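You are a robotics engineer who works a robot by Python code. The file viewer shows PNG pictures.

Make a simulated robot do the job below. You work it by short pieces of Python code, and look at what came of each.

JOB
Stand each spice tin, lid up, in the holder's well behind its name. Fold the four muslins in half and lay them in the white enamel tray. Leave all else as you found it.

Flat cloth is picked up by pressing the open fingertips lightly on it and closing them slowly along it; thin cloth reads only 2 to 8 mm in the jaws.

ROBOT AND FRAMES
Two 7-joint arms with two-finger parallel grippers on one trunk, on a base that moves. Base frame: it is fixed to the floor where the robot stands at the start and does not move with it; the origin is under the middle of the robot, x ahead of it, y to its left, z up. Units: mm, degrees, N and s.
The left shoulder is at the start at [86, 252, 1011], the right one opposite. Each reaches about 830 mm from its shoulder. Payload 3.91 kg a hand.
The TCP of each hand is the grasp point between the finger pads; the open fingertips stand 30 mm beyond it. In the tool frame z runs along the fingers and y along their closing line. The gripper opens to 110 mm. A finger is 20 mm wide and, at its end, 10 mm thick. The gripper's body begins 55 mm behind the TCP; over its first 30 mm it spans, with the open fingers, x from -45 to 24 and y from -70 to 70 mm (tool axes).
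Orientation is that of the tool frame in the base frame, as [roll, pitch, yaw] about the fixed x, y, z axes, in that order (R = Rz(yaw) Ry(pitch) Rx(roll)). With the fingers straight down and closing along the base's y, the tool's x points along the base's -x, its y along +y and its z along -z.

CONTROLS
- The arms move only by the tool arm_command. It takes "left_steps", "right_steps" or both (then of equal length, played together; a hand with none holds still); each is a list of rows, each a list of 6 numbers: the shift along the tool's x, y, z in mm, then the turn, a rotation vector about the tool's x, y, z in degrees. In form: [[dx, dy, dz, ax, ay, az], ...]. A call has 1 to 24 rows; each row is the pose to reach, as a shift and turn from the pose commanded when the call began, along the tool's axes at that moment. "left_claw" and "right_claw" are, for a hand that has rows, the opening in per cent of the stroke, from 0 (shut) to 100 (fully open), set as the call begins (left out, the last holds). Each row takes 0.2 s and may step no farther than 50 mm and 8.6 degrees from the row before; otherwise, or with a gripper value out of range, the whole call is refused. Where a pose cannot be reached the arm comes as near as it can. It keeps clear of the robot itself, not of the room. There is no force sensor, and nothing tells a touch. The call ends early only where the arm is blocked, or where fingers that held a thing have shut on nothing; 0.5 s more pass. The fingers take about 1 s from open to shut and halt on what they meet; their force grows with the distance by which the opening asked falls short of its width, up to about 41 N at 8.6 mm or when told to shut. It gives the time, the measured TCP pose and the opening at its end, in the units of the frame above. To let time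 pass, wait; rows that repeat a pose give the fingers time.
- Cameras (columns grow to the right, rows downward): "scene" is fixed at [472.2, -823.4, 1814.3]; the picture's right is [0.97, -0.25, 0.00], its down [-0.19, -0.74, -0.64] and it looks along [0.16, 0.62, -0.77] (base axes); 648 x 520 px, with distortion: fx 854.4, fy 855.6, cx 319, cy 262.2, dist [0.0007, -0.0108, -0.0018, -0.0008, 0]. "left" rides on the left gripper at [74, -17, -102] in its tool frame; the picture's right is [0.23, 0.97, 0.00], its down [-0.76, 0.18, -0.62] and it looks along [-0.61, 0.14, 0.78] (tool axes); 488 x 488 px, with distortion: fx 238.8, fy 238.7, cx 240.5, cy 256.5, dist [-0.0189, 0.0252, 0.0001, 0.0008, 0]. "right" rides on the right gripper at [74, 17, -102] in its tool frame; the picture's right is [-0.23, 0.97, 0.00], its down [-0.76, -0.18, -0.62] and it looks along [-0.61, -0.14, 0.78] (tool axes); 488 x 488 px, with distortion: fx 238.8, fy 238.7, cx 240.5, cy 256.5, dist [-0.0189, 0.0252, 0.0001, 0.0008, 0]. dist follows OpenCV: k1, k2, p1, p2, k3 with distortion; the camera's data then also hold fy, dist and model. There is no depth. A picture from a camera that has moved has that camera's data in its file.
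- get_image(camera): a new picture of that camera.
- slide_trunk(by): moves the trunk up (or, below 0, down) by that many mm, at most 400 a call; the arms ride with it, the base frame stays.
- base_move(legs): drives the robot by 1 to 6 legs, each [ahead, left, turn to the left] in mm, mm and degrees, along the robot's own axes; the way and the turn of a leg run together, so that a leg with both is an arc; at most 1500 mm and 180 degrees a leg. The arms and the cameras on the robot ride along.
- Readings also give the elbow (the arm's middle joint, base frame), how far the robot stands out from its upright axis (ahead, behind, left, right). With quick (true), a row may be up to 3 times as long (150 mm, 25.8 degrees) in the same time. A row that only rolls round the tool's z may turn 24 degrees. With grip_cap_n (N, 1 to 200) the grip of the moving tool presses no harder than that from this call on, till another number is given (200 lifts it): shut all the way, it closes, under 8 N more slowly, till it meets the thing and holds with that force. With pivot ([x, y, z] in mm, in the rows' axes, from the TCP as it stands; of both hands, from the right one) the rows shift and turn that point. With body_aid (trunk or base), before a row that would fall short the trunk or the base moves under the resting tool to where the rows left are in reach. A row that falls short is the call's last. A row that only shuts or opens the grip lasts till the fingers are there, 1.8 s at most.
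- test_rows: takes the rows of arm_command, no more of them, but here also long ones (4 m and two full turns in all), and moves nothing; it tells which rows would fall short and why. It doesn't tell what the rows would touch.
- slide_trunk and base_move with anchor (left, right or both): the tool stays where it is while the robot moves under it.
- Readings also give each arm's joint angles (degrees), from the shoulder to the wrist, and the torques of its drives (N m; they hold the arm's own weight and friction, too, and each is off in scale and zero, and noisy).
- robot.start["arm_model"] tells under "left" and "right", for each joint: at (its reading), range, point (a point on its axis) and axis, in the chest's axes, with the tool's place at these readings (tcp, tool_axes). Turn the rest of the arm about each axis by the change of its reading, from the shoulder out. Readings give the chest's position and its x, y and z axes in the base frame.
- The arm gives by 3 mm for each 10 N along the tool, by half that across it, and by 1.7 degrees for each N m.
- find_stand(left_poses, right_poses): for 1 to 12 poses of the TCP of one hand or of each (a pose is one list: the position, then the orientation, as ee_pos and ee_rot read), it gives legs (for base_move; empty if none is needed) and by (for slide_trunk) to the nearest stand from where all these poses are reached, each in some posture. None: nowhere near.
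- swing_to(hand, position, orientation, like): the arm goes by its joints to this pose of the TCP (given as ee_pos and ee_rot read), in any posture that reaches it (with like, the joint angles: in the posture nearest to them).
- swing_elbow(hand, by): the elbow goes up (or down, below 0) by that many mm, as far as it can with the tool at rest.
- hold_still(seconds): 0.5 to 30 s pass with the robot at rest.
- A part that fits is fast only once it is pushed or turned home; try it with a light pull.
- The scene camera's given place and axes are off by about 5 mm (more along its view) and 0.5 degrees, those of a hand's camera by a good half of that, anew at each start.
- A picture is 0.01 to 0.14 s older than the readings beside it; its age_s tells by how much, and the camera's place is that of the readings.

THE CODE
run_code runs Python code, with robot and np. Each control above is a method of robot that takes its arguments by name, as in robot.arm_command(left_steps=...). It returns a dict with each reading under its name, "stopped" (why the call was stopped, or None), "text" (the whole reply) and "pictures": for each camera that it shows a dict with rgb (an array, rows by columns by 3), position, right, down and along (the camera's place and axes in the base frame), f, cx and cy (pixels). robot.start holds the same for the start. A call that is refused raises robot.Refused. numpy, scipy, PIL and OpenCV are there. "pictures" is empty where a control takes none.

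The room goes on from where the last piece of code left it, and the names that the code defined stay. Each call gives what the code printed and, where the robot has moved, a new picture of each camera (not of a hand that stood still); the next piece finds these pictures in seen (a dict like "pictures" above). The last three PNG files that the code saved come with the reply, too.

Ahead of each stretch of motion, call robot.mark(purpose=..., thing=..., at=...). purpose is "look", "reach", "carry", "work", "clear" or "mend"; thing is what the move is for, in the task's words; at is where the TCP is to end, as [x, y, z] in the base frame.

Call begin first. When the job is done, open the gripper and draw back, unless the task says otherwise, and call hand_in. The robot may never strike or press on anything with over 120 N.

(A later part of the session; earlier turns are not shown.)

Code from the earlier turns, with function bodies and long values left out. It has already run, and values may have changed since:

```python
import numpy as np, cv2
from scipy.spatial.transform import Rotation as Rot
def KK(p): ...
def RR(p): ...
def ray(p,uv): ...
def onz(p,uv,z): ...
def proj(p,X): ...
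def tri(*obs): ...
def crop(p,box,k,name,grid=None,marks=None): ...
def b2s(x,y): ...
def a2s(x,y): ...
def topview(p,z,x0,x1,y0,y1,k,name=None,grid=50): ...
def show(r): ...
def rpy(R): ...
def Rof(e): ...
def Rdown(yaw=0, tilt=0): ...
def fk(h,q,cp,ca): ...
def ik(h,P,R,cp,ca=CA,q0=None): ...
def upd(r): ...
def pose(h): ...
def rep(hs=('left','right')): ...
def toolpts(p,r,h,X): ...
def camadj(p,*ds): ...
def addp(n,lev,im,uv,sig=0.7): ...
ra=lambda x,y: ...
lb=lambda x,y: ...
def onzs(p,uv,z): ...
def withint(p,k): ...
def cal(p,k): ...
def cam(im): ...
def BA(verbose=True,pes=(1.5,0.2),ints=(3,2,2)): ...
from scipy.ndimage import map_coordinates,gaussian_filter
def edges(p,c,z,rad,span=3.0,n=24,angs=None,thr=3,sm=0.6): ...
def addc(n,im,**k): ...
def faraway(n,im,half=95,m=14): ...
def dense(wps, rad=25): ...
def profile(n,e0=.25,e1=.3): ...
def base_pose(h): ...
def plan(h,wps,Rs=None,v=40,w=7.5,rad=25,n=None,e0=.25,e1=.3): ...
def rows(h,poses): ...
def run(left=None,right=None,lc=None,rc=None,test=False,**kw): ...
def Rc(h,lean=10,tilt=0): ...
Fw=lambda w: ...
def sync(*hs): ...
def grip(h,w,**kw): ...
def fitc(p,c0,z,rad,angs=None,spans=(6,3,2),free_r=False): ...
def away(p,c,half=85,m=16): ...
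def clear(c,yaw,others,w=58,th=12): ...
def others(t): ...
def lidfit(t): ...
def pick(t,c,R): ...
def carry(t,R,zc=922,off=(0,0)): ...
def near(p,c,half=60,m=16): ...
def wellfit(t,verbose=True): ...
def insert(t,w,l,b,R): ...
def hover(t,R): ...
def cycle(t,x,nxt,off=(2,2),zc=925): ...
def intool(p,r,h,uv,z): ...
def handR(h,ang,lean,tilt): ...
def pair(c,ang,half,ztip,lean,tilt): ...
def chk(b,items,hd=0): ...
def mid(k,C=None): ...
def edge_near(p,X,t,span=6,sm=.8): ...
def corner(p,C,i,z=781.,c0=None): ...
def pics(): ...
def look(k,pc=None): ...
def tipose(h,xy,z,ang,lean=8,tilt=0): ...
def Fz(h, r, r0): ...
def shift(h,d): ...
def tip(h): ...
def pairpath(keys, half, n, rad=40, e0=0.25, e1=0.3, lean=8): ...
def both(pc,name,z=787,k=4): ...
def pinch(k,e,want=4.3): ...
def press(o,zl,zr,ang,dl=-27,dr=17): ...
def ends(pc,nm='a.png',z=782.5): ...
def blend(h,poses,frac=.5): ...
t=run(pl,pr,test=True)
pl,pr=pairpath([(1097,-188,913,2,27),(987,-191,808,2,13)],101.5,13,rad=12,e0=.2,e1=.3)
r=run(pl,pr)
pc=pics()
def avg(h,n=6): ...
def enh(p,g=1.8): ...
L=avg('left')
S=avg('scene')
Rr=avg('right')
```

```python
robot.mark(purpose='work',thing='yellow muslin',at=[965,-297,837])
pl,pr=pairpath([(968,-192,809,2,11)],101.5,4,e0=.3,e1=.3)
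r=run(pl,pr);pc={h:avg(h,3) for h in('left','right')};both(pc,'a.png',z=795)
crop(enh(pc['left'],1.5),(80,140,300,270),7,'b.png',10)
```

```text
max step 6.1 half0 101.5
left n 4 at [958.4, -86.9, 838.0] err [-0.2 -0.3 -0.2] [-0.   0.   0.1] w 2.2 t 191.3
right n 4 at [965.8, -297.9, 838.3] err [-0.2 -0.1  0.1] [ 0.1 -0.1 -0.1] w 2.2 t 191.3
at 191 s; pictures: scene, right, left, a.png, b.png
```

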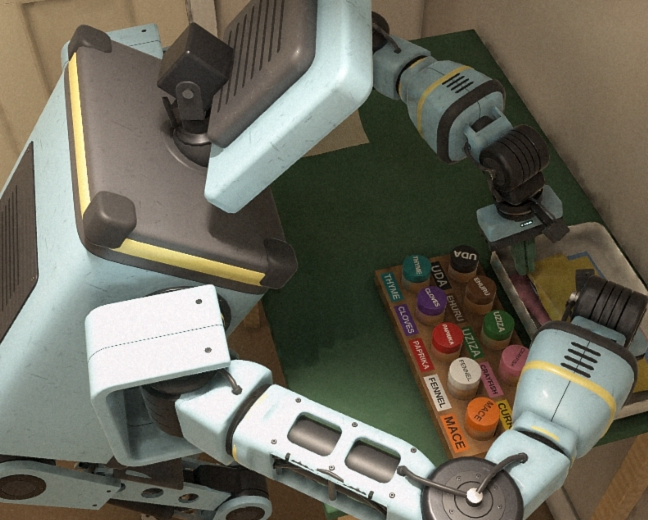

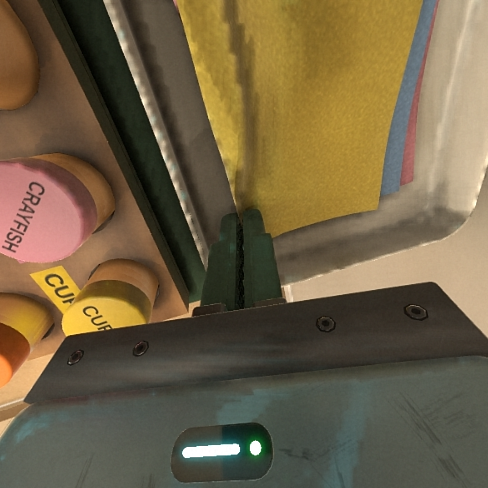

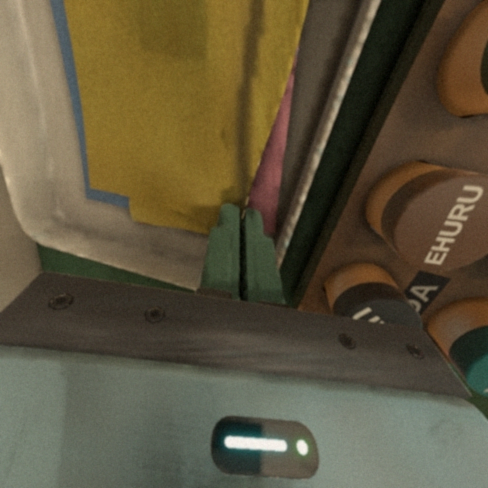

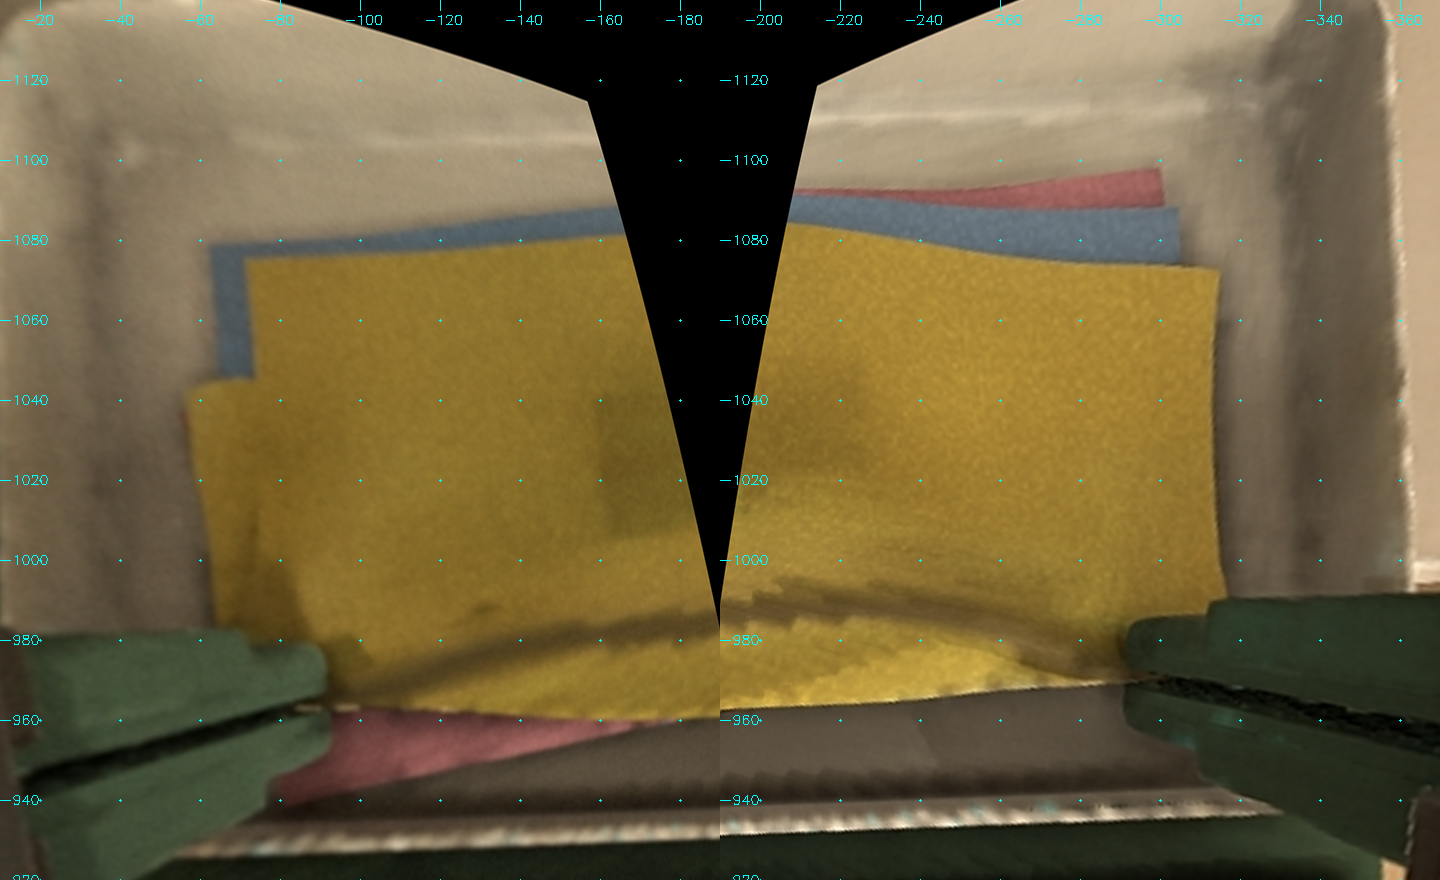

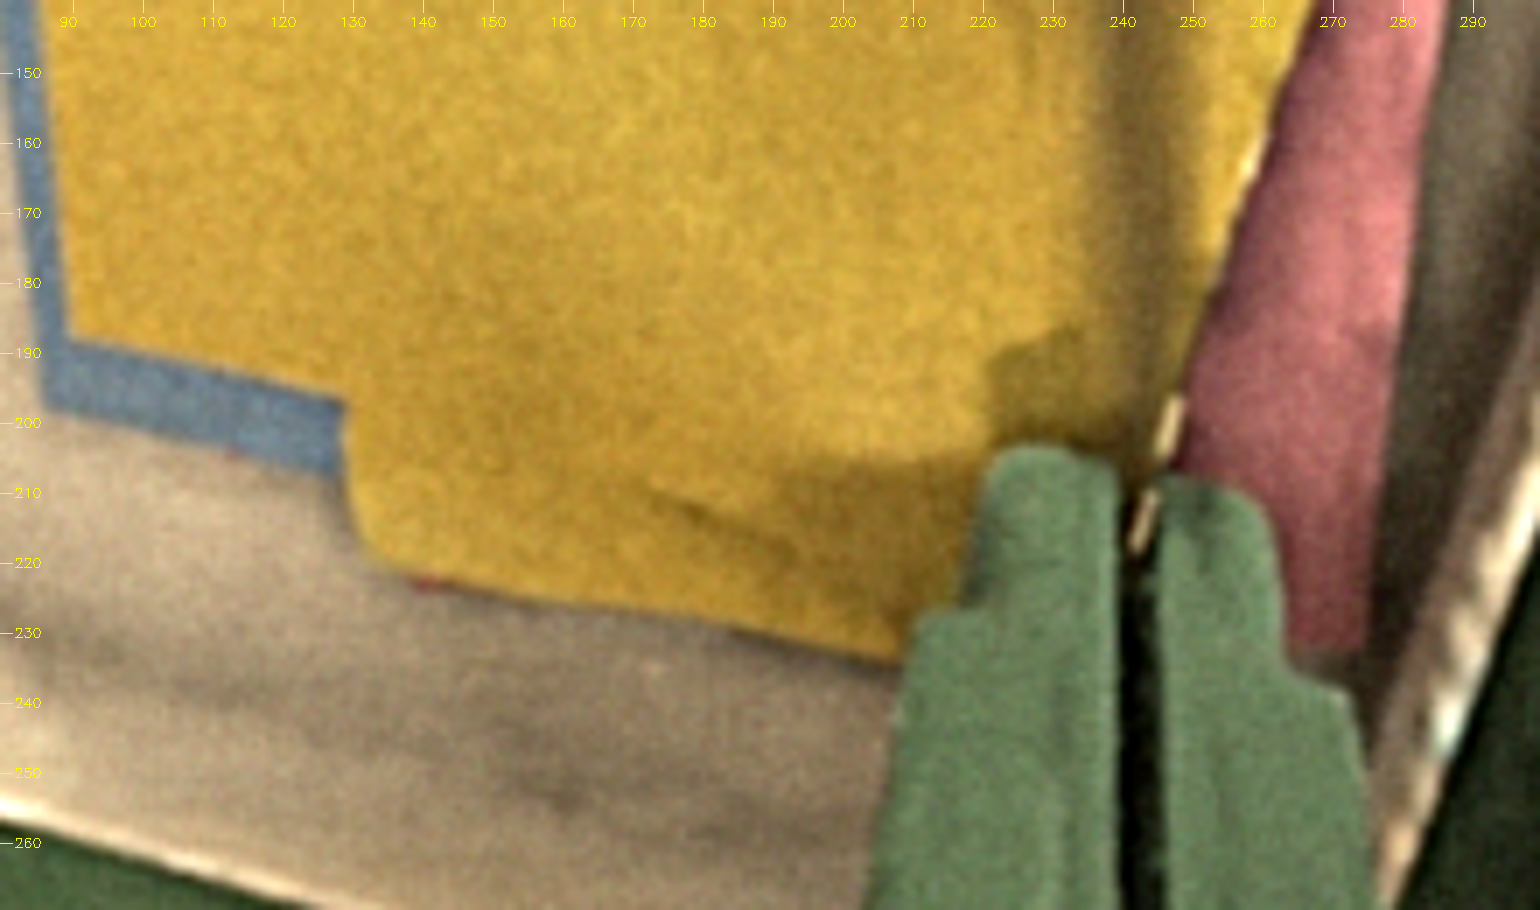

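```python
robot.mark(purpose='mend',thing='yellow muslin',at=[1090,-294,958])
pl,pr=pairpath([(1060,-189,900,2,24),(1100,-188,932,2,27)],101.5,11,rad=25,e0=.25,e1=.35)
t=run(pl,pr,test=True);print(t);assert 'every row' in t
r=run(pl,pr)
pc={h:avg(h,3) for h in('left','right')};S=avg('scene',3)
crop(enh(pc['left'],1.2),(180,0,400,250),5,'a.png',20);crop(enh(pc['right'],1.2),(100,0,320,250),5,'b.png',20);crop(enh(S,1.5),(560,160,648,280),9,'c.png',10)
```

```text
max step 21.2 half0 101.5
every row is in reach
left n 11 at [1082.9, -82.0, 958.1] err [ 0.1  0.9 -0.4] [ 0.  -0.1 -0. ] w 2.2 t 194.1
right n 11 at [1090.8, -293.8, 958.6] err [0.6 0.3 0.1] [-0.3  0.3  0.1] w 2.2 t 194.1
at 195 s; pictures: scene, right, left, a.png, b.png, c.png
```

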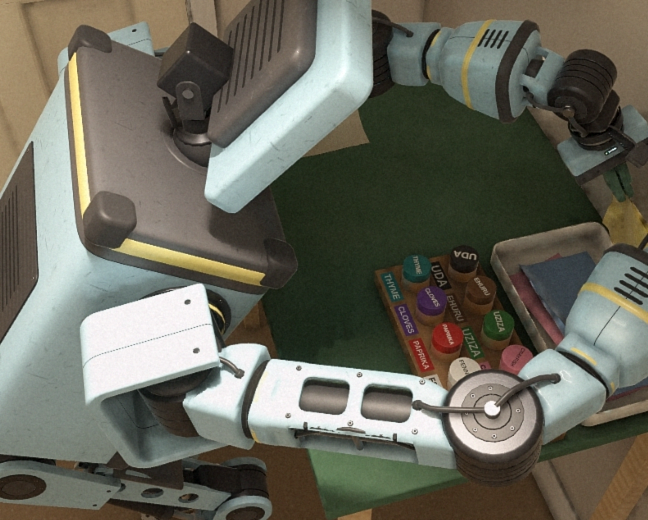

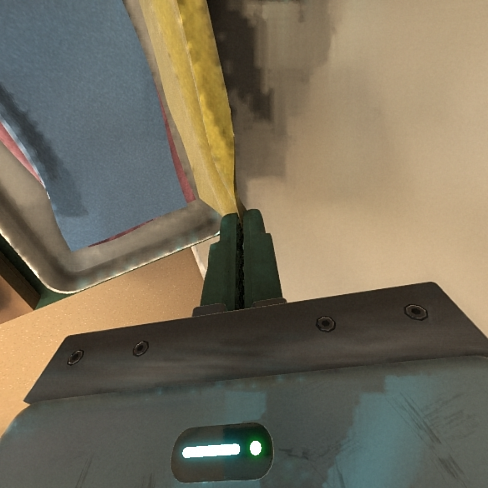

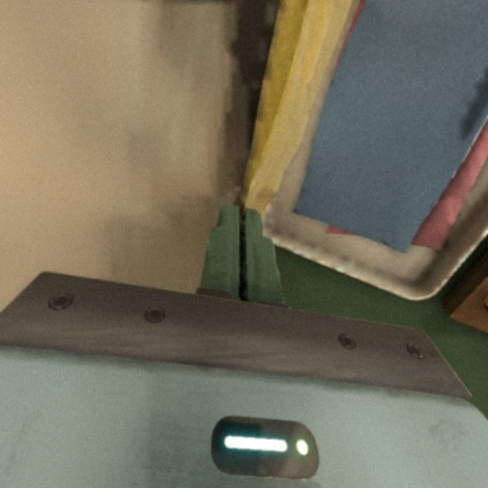

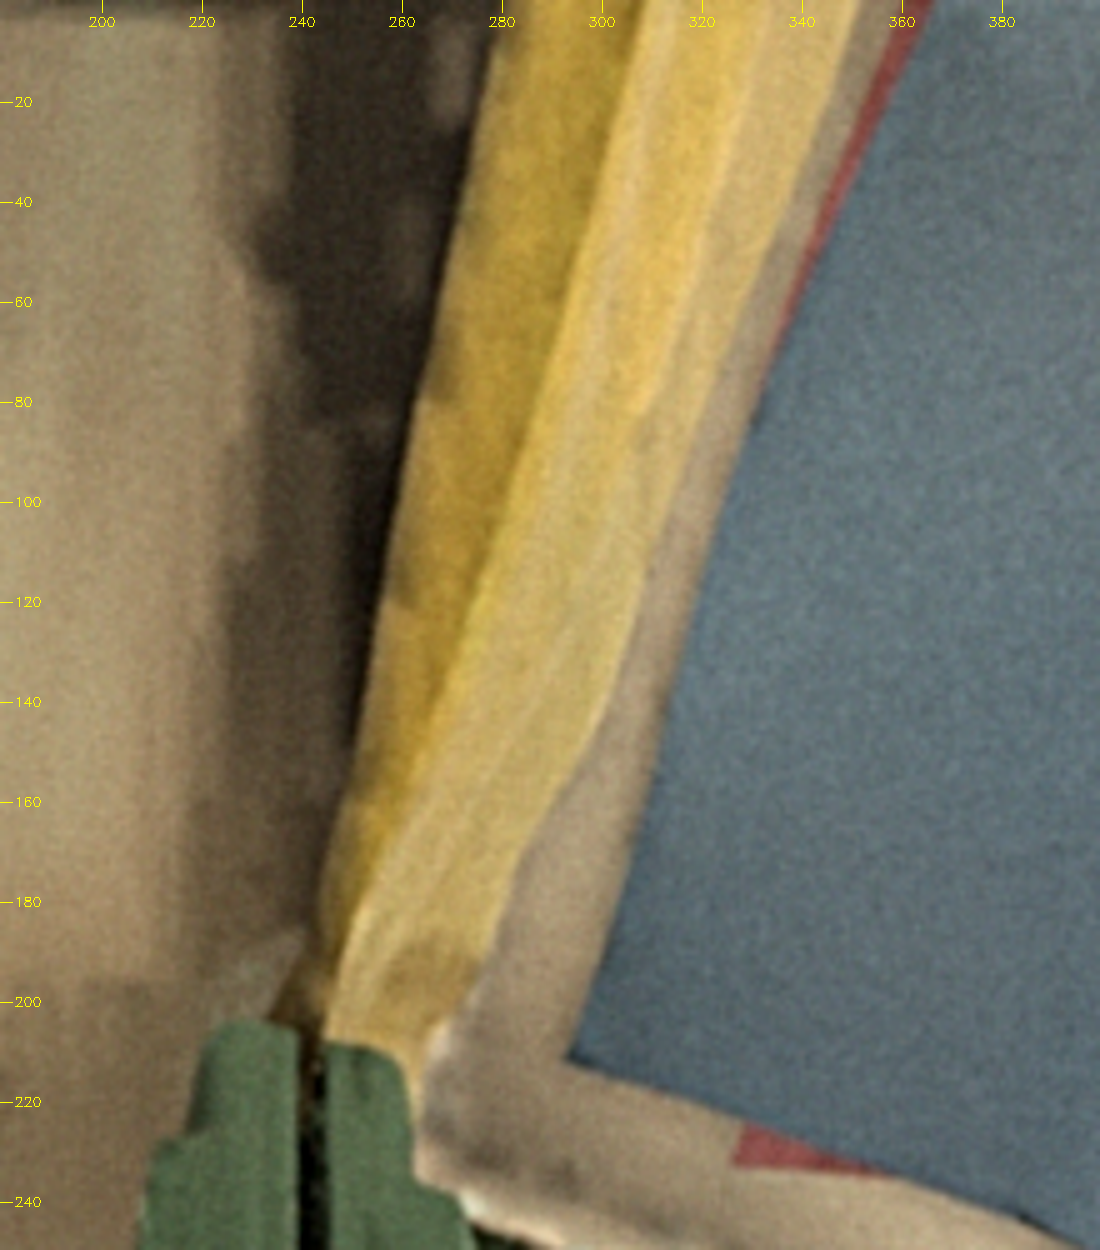

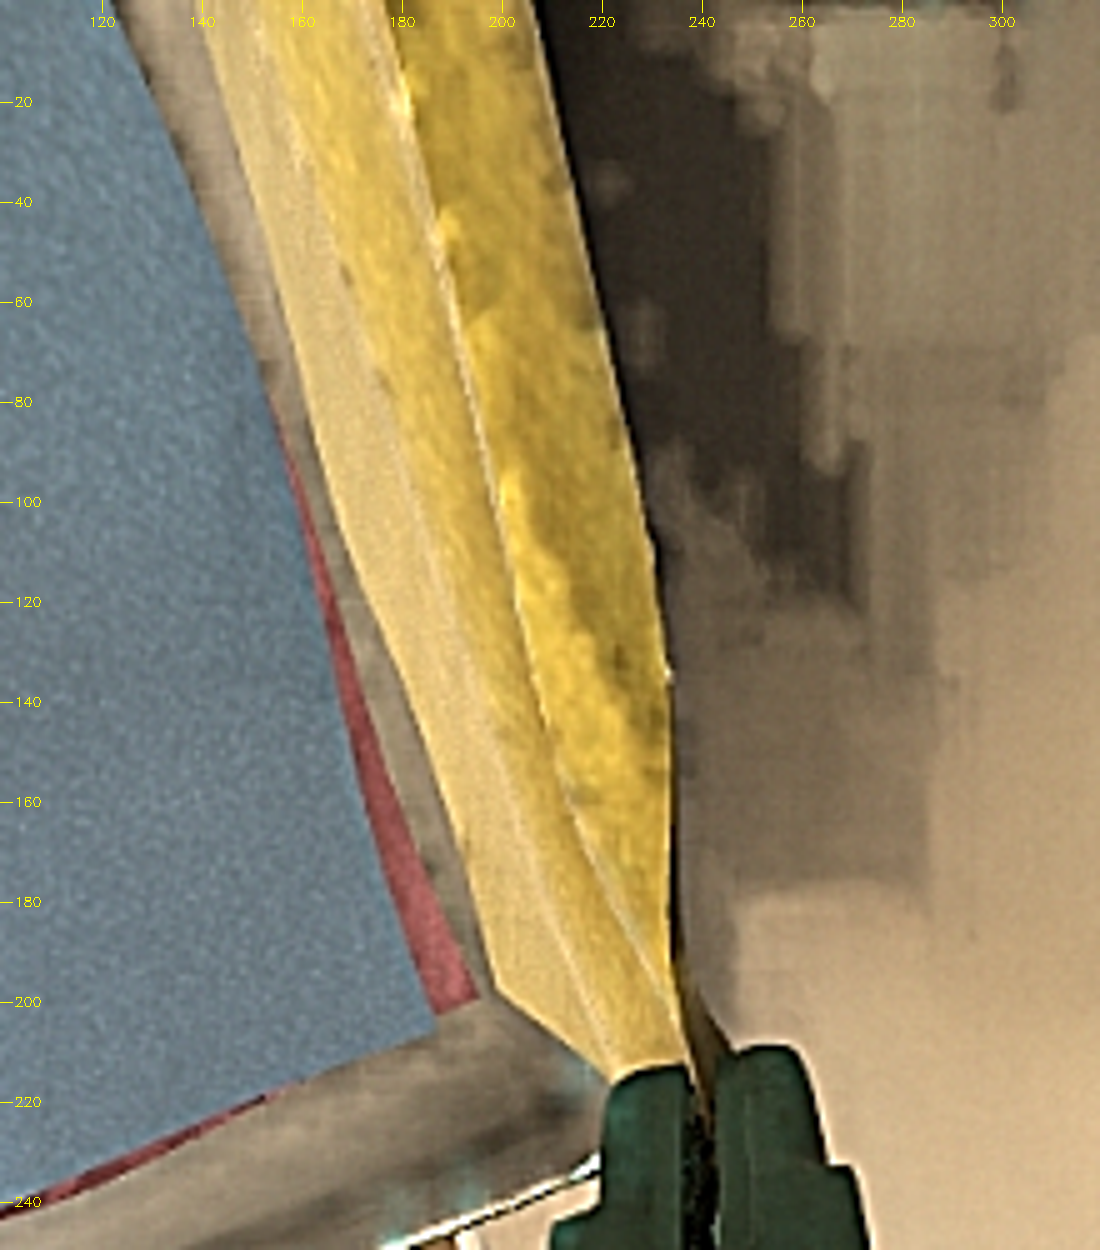

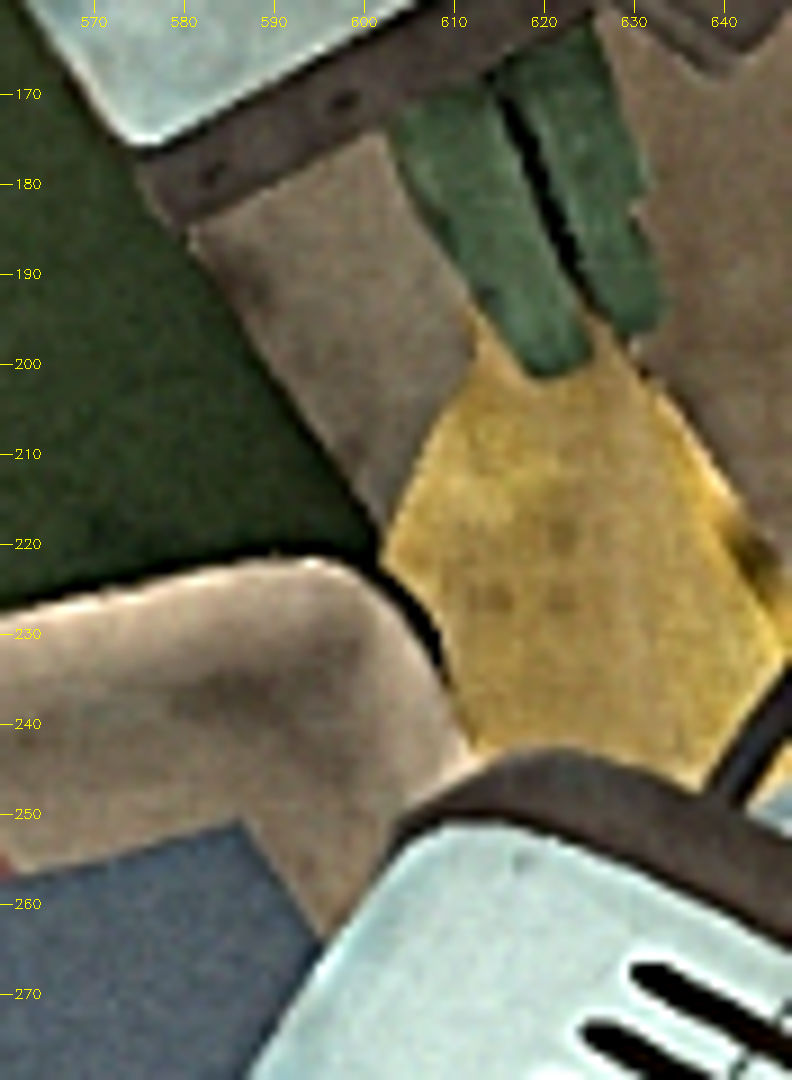

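```python
T=tip('left');print(T,proj(S,[T]))
for y in(-55,-60,-65,-70): o_,d=ray(S,(602,222));X=o_+d*(y-o_[1])/d[1];print(X,np.linalg.norm(X-T),proj(pc['left'],X))
for q in[(608,228),(612,243)]:
    o_,d=ray(S,q);print(q,[o_+d*(x-o_[0])/d[0] for x in(1095,1100,1105)])
print(proj(S,[[1100,-58,z] for z in(860,850,840,830,820)]))
```

```text
[1096.6  -85.7  931.6] [[623.8 195.1]]
[1101.2  -55.   841.5] 95.36211381633781 [[265. 221.]]
[1097.2  -60.   847.8] 87.68702926489847 [[268.2 219.7]]
[1093.1  -65.   854.1] 80.29692279252228 [[271.7 218.2]]
[1089.   -70.   860.5] 73.27806545928668 [[275.4 216.6]]
(608, 228) [array([1095. ,  -80.2,  856.3]), array([1100. ,  -74.2,  848.6]), array([1105. ,  -68.3,  840.9])]
(612, 243) [array([1095. , -100.4,  844.3]), array([1100. ,  -94.6,  836.5]), array([1105. ,  -88.7,  828.7])]
[[605.1 215.3]
 [603.5 219.8]
 [601.9 224.2]
 [600.3 228.6]
 [598.7 232.9]]
at 195 s; pictures: none, as the robot has not moved
```

```python
pl,pr=pairpath([(1101,-188,910,2,27),(1044,-189.5,873,2,21),(980,-191,808,2,12)],101.5,14,rad=[10,30],e0=.2,e1=.3)
robot.mark(purpose='carry',thing='yellow muslin',at=pr[-1][0].tolist())
r=run(pl,pr);pc={h:avg(h,3) for h in('left','right')};both(pc,'a.png',z=795)
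crop(enh(pc['left'],1.5),(80,140,300,270),7,'b.png',10)
```

```text
max step 15.6 half0 101.5
left n 14 at [969.7, -86.4, 836.9] err [-0.4 -0.8 -0.2] [ 0.2 -0.2  0.1] w 2.2 t 198.1
right n 14 at [977.4, -297.3, 837.5] err [-0.1 -0.5  0.4] [ 0.1 -0.3 -0.1] w 2.2 t 198.1
at 198 s; pictures: scene, right, left, a.png, b.png
```

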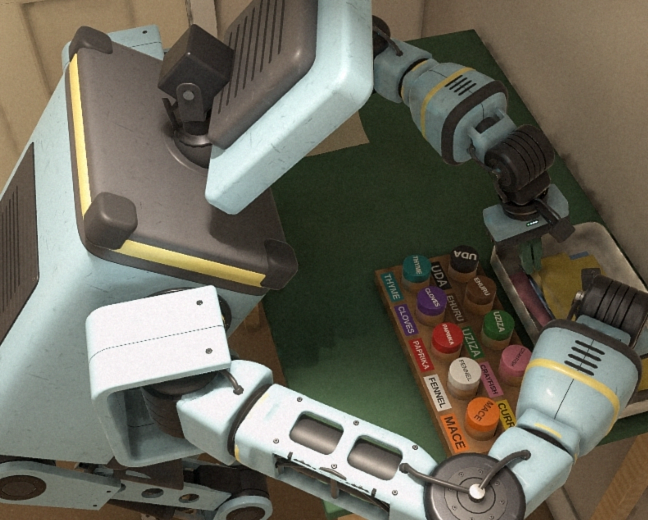

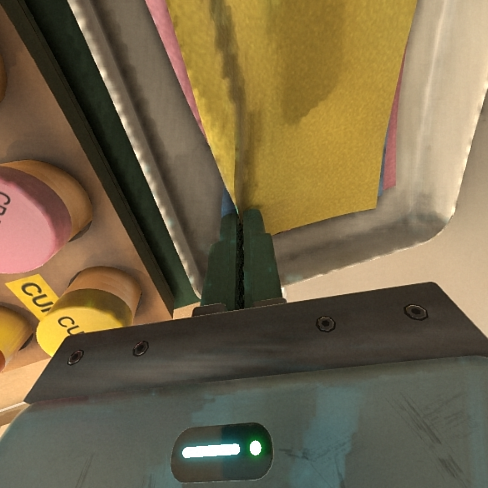

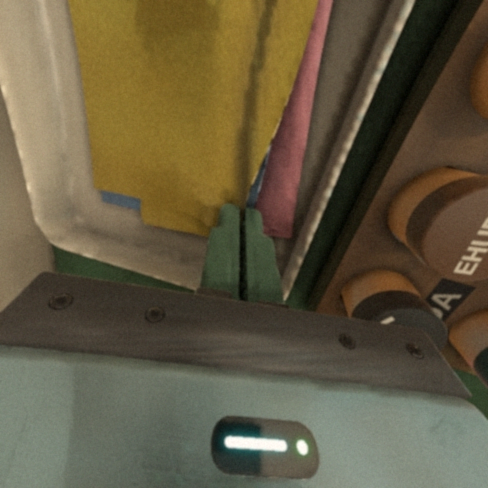

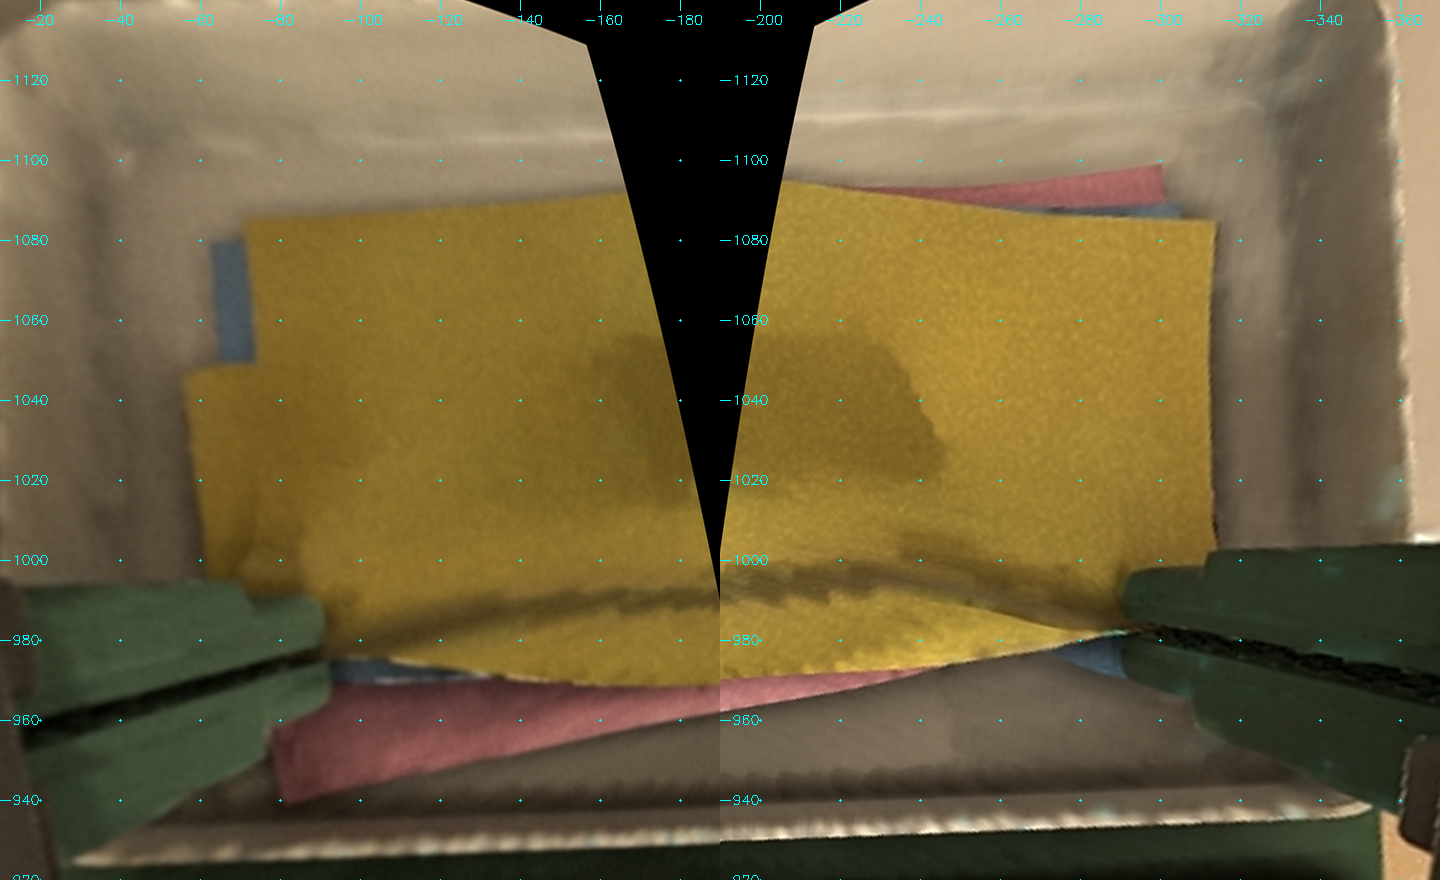

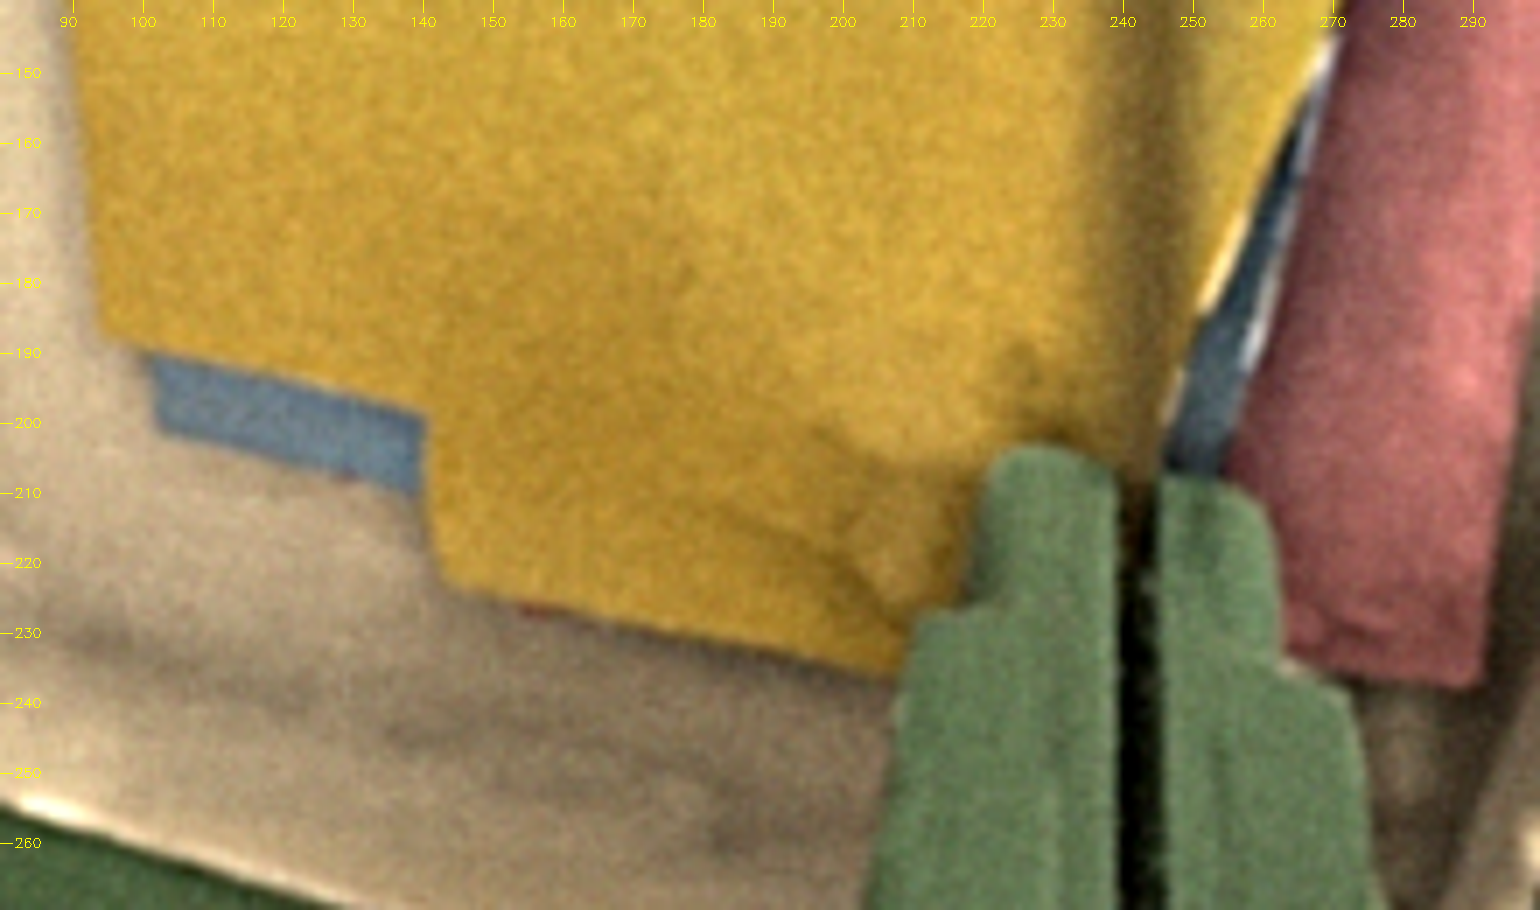

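```python
robot.mark(purpose='work',thing='yellow muslin',at=[960,-285,829])
pl,pr=pairpath([(974,-186,802,2,11),(965,-178,799,2,10)],101.5,5,rad=5,e0=.3,e1=.3)
r=run(pl,pr);pc={h:avg(h,3) for h in('left','right')};both(pc,'a.png',z=792)
```

```text
max step 5.8 half0 101.5
left n 5 at [955.7, -72.6, 827.7] err [-0.5 -0.  -0.6] [-0.1 -0.   0.1] w 2.2 t 199.5
right n 5 at [963.5, -284.2, 828.3] err [-0.  -0.4  0. ] [ 0.2  0.1 -0.1] w 2.2 t 199.5
at 200 s; pictures: scene, right, left, a.png
```

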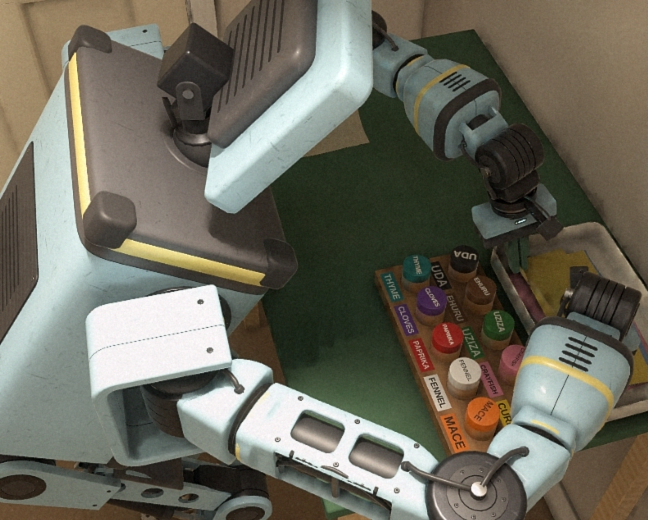

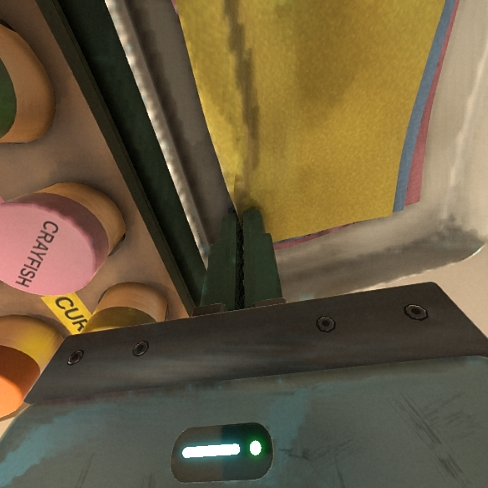

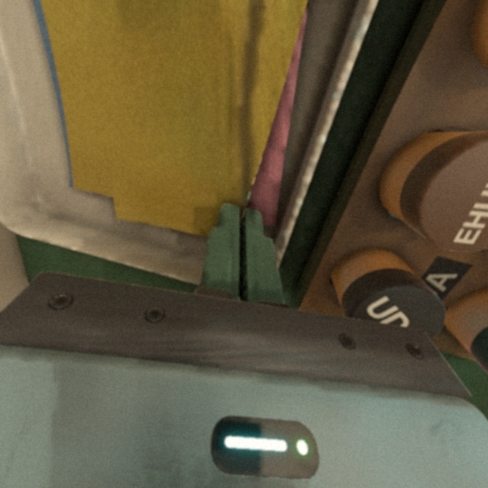

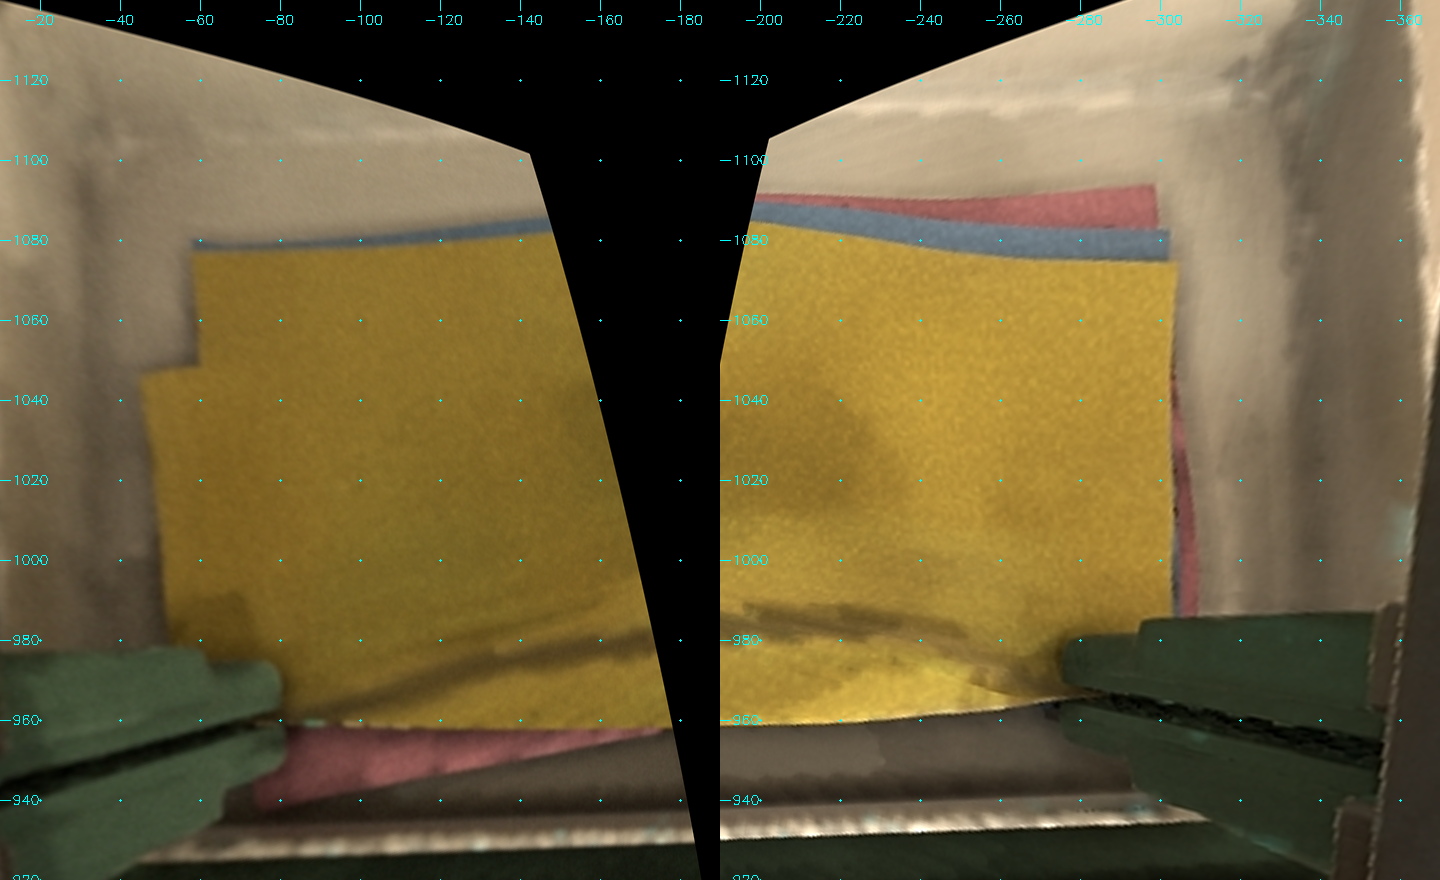

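```python
robot.mark(purpose='mend',thing='yellow muslin',at=[975,-292,960])
pl,pr=pairpath([(1040,-184,885,2,18),(1035,-186,935,2,17),(978,-187,932,2,12)],101.5,14,rad=[30,25],e0=.2,e1=.4)
t=run(pl,pr,test=True);print(t);assert 'every row' in t
r=run(pl,pr)
pc={h:avg(h,3) for h in('left','right')};both(pc,'a.png',z=790);S=avg('scene',3);crop(enh(S,1.5),(480,140,648,340),6,'b.png',10)
```

```text
max step 20.2 half0 101.5
every row is in reach
left n 14 at [967.7, -81.3, 960.8] err [-0.4  0.3 -0.3] [0.2 0.  0.1] w 2.2 t 202.8
right n 14 at [975.5, -292.9, 961.3] err [-0.  -0.1  0.2] [-0.2  0.1  0. ] w 2.2 t 202.8
at 204 s; pictures: scene, right, left, a.png, b.png
```

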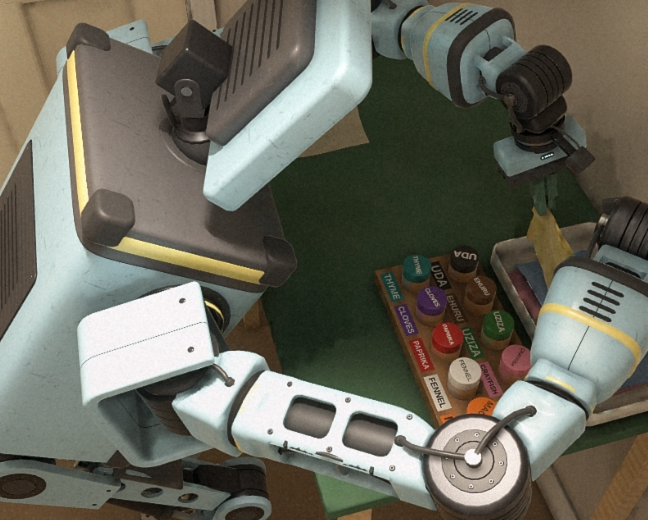

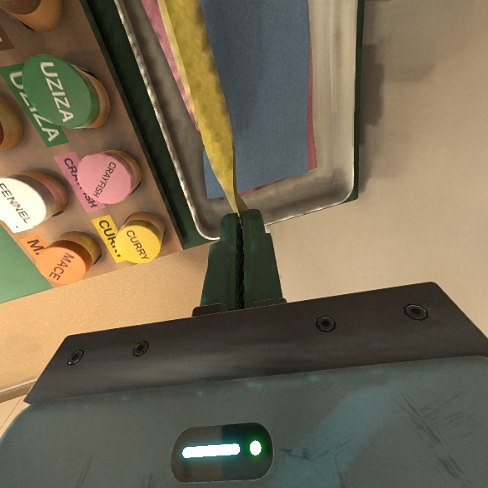

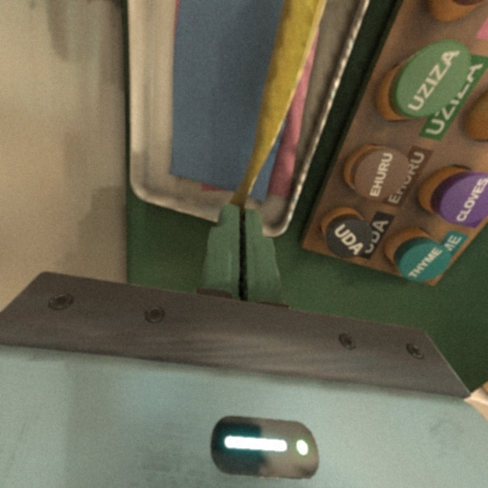

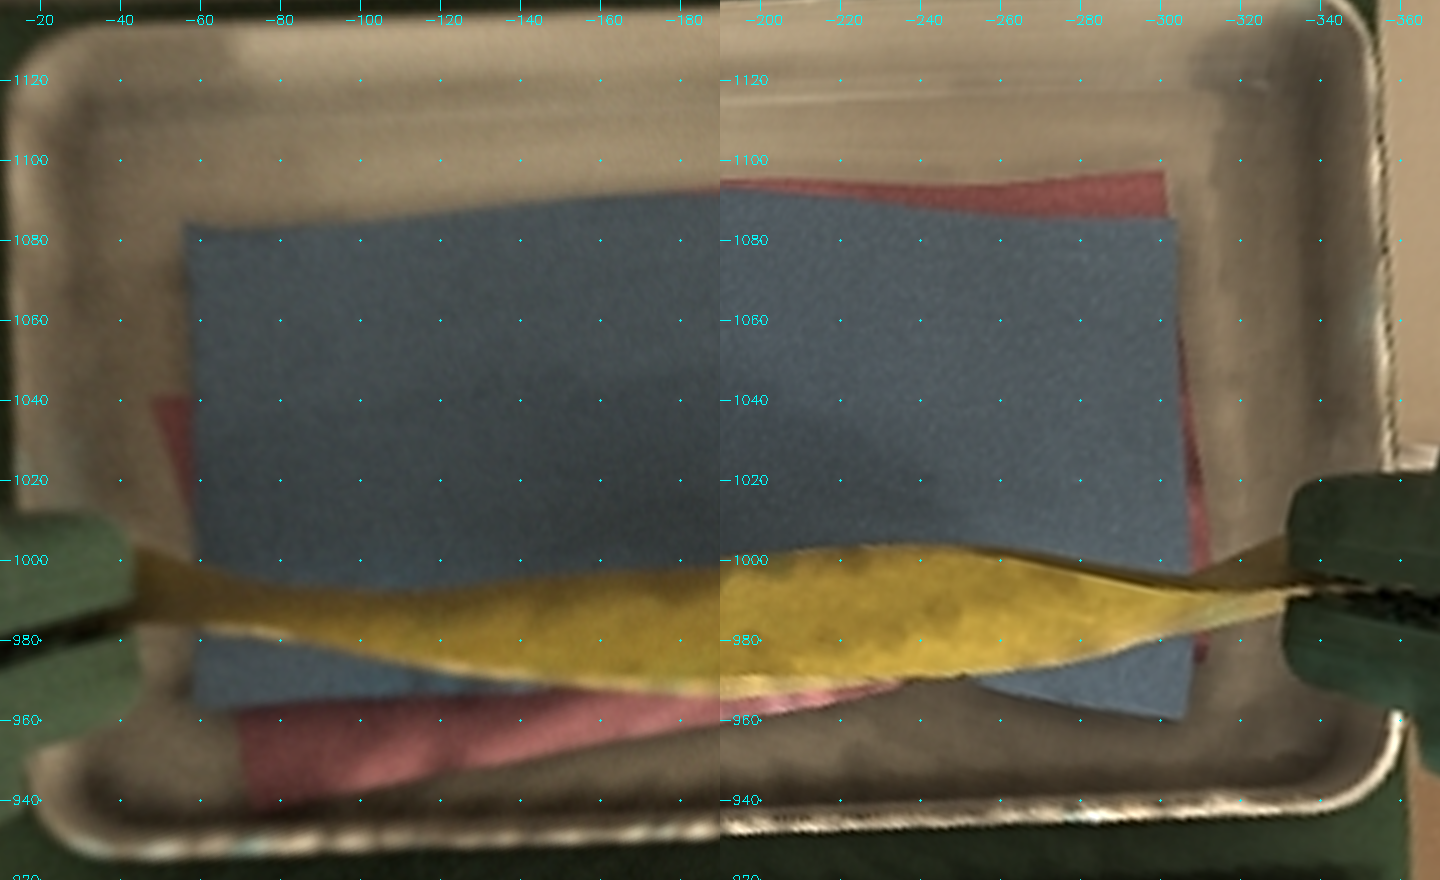

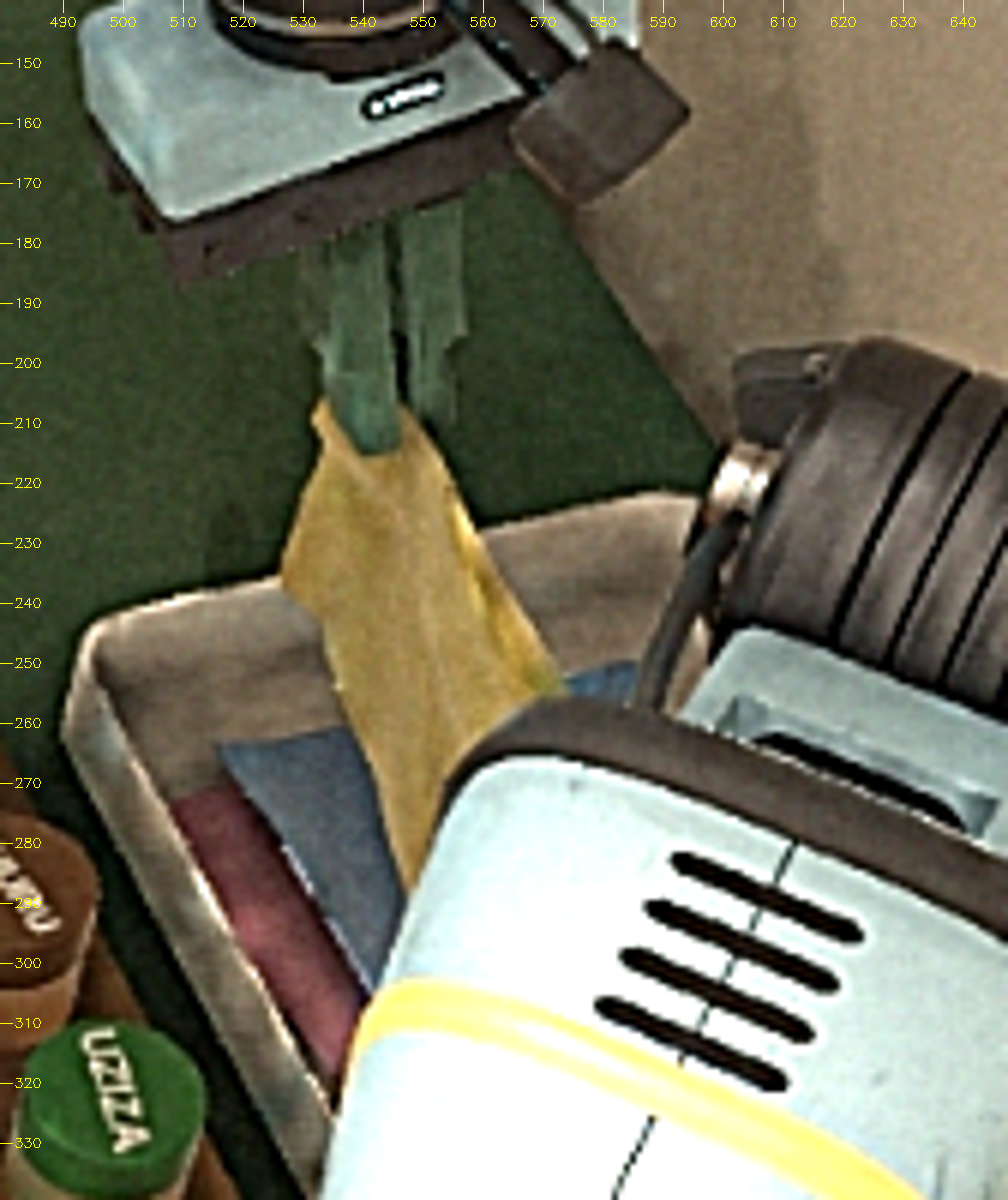

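```python
pl,pr=pairpath([(962,-187,916,2,3),(992,-186,891,2,8),(1037,-185,851,2,16),(1082,-184,808,2,22)],101.5,16,rad=[10,20,20],e0=.2,e1=.25)
t=run(pl,pr,test=True);print(t);assert 'every row' in t
robot.mark(purpose='carry',thing='yellow muslin',at=pr[-1][0].tolist())
r=run(pl,pr);pc={h:avg(h,3) for h in('left','right')};both(pc,'a.png',z=794)
```

```text
max step 15.3 half0 101.5
every row is in reach
left n 16 at [1067.5, -78.8, 834.9] err [ 0.3 -0.  -0.6] [ 0.   0.2 -0.1] w 2.2 t 207.3
right n 16 at [1075.3, -289.6, 835.7] err [0.7 0.4 0.2] [-0.2  0.3  0.2] w 2.2 t 207.3
at 207 s; pictures: scene, right, left, a.png
```

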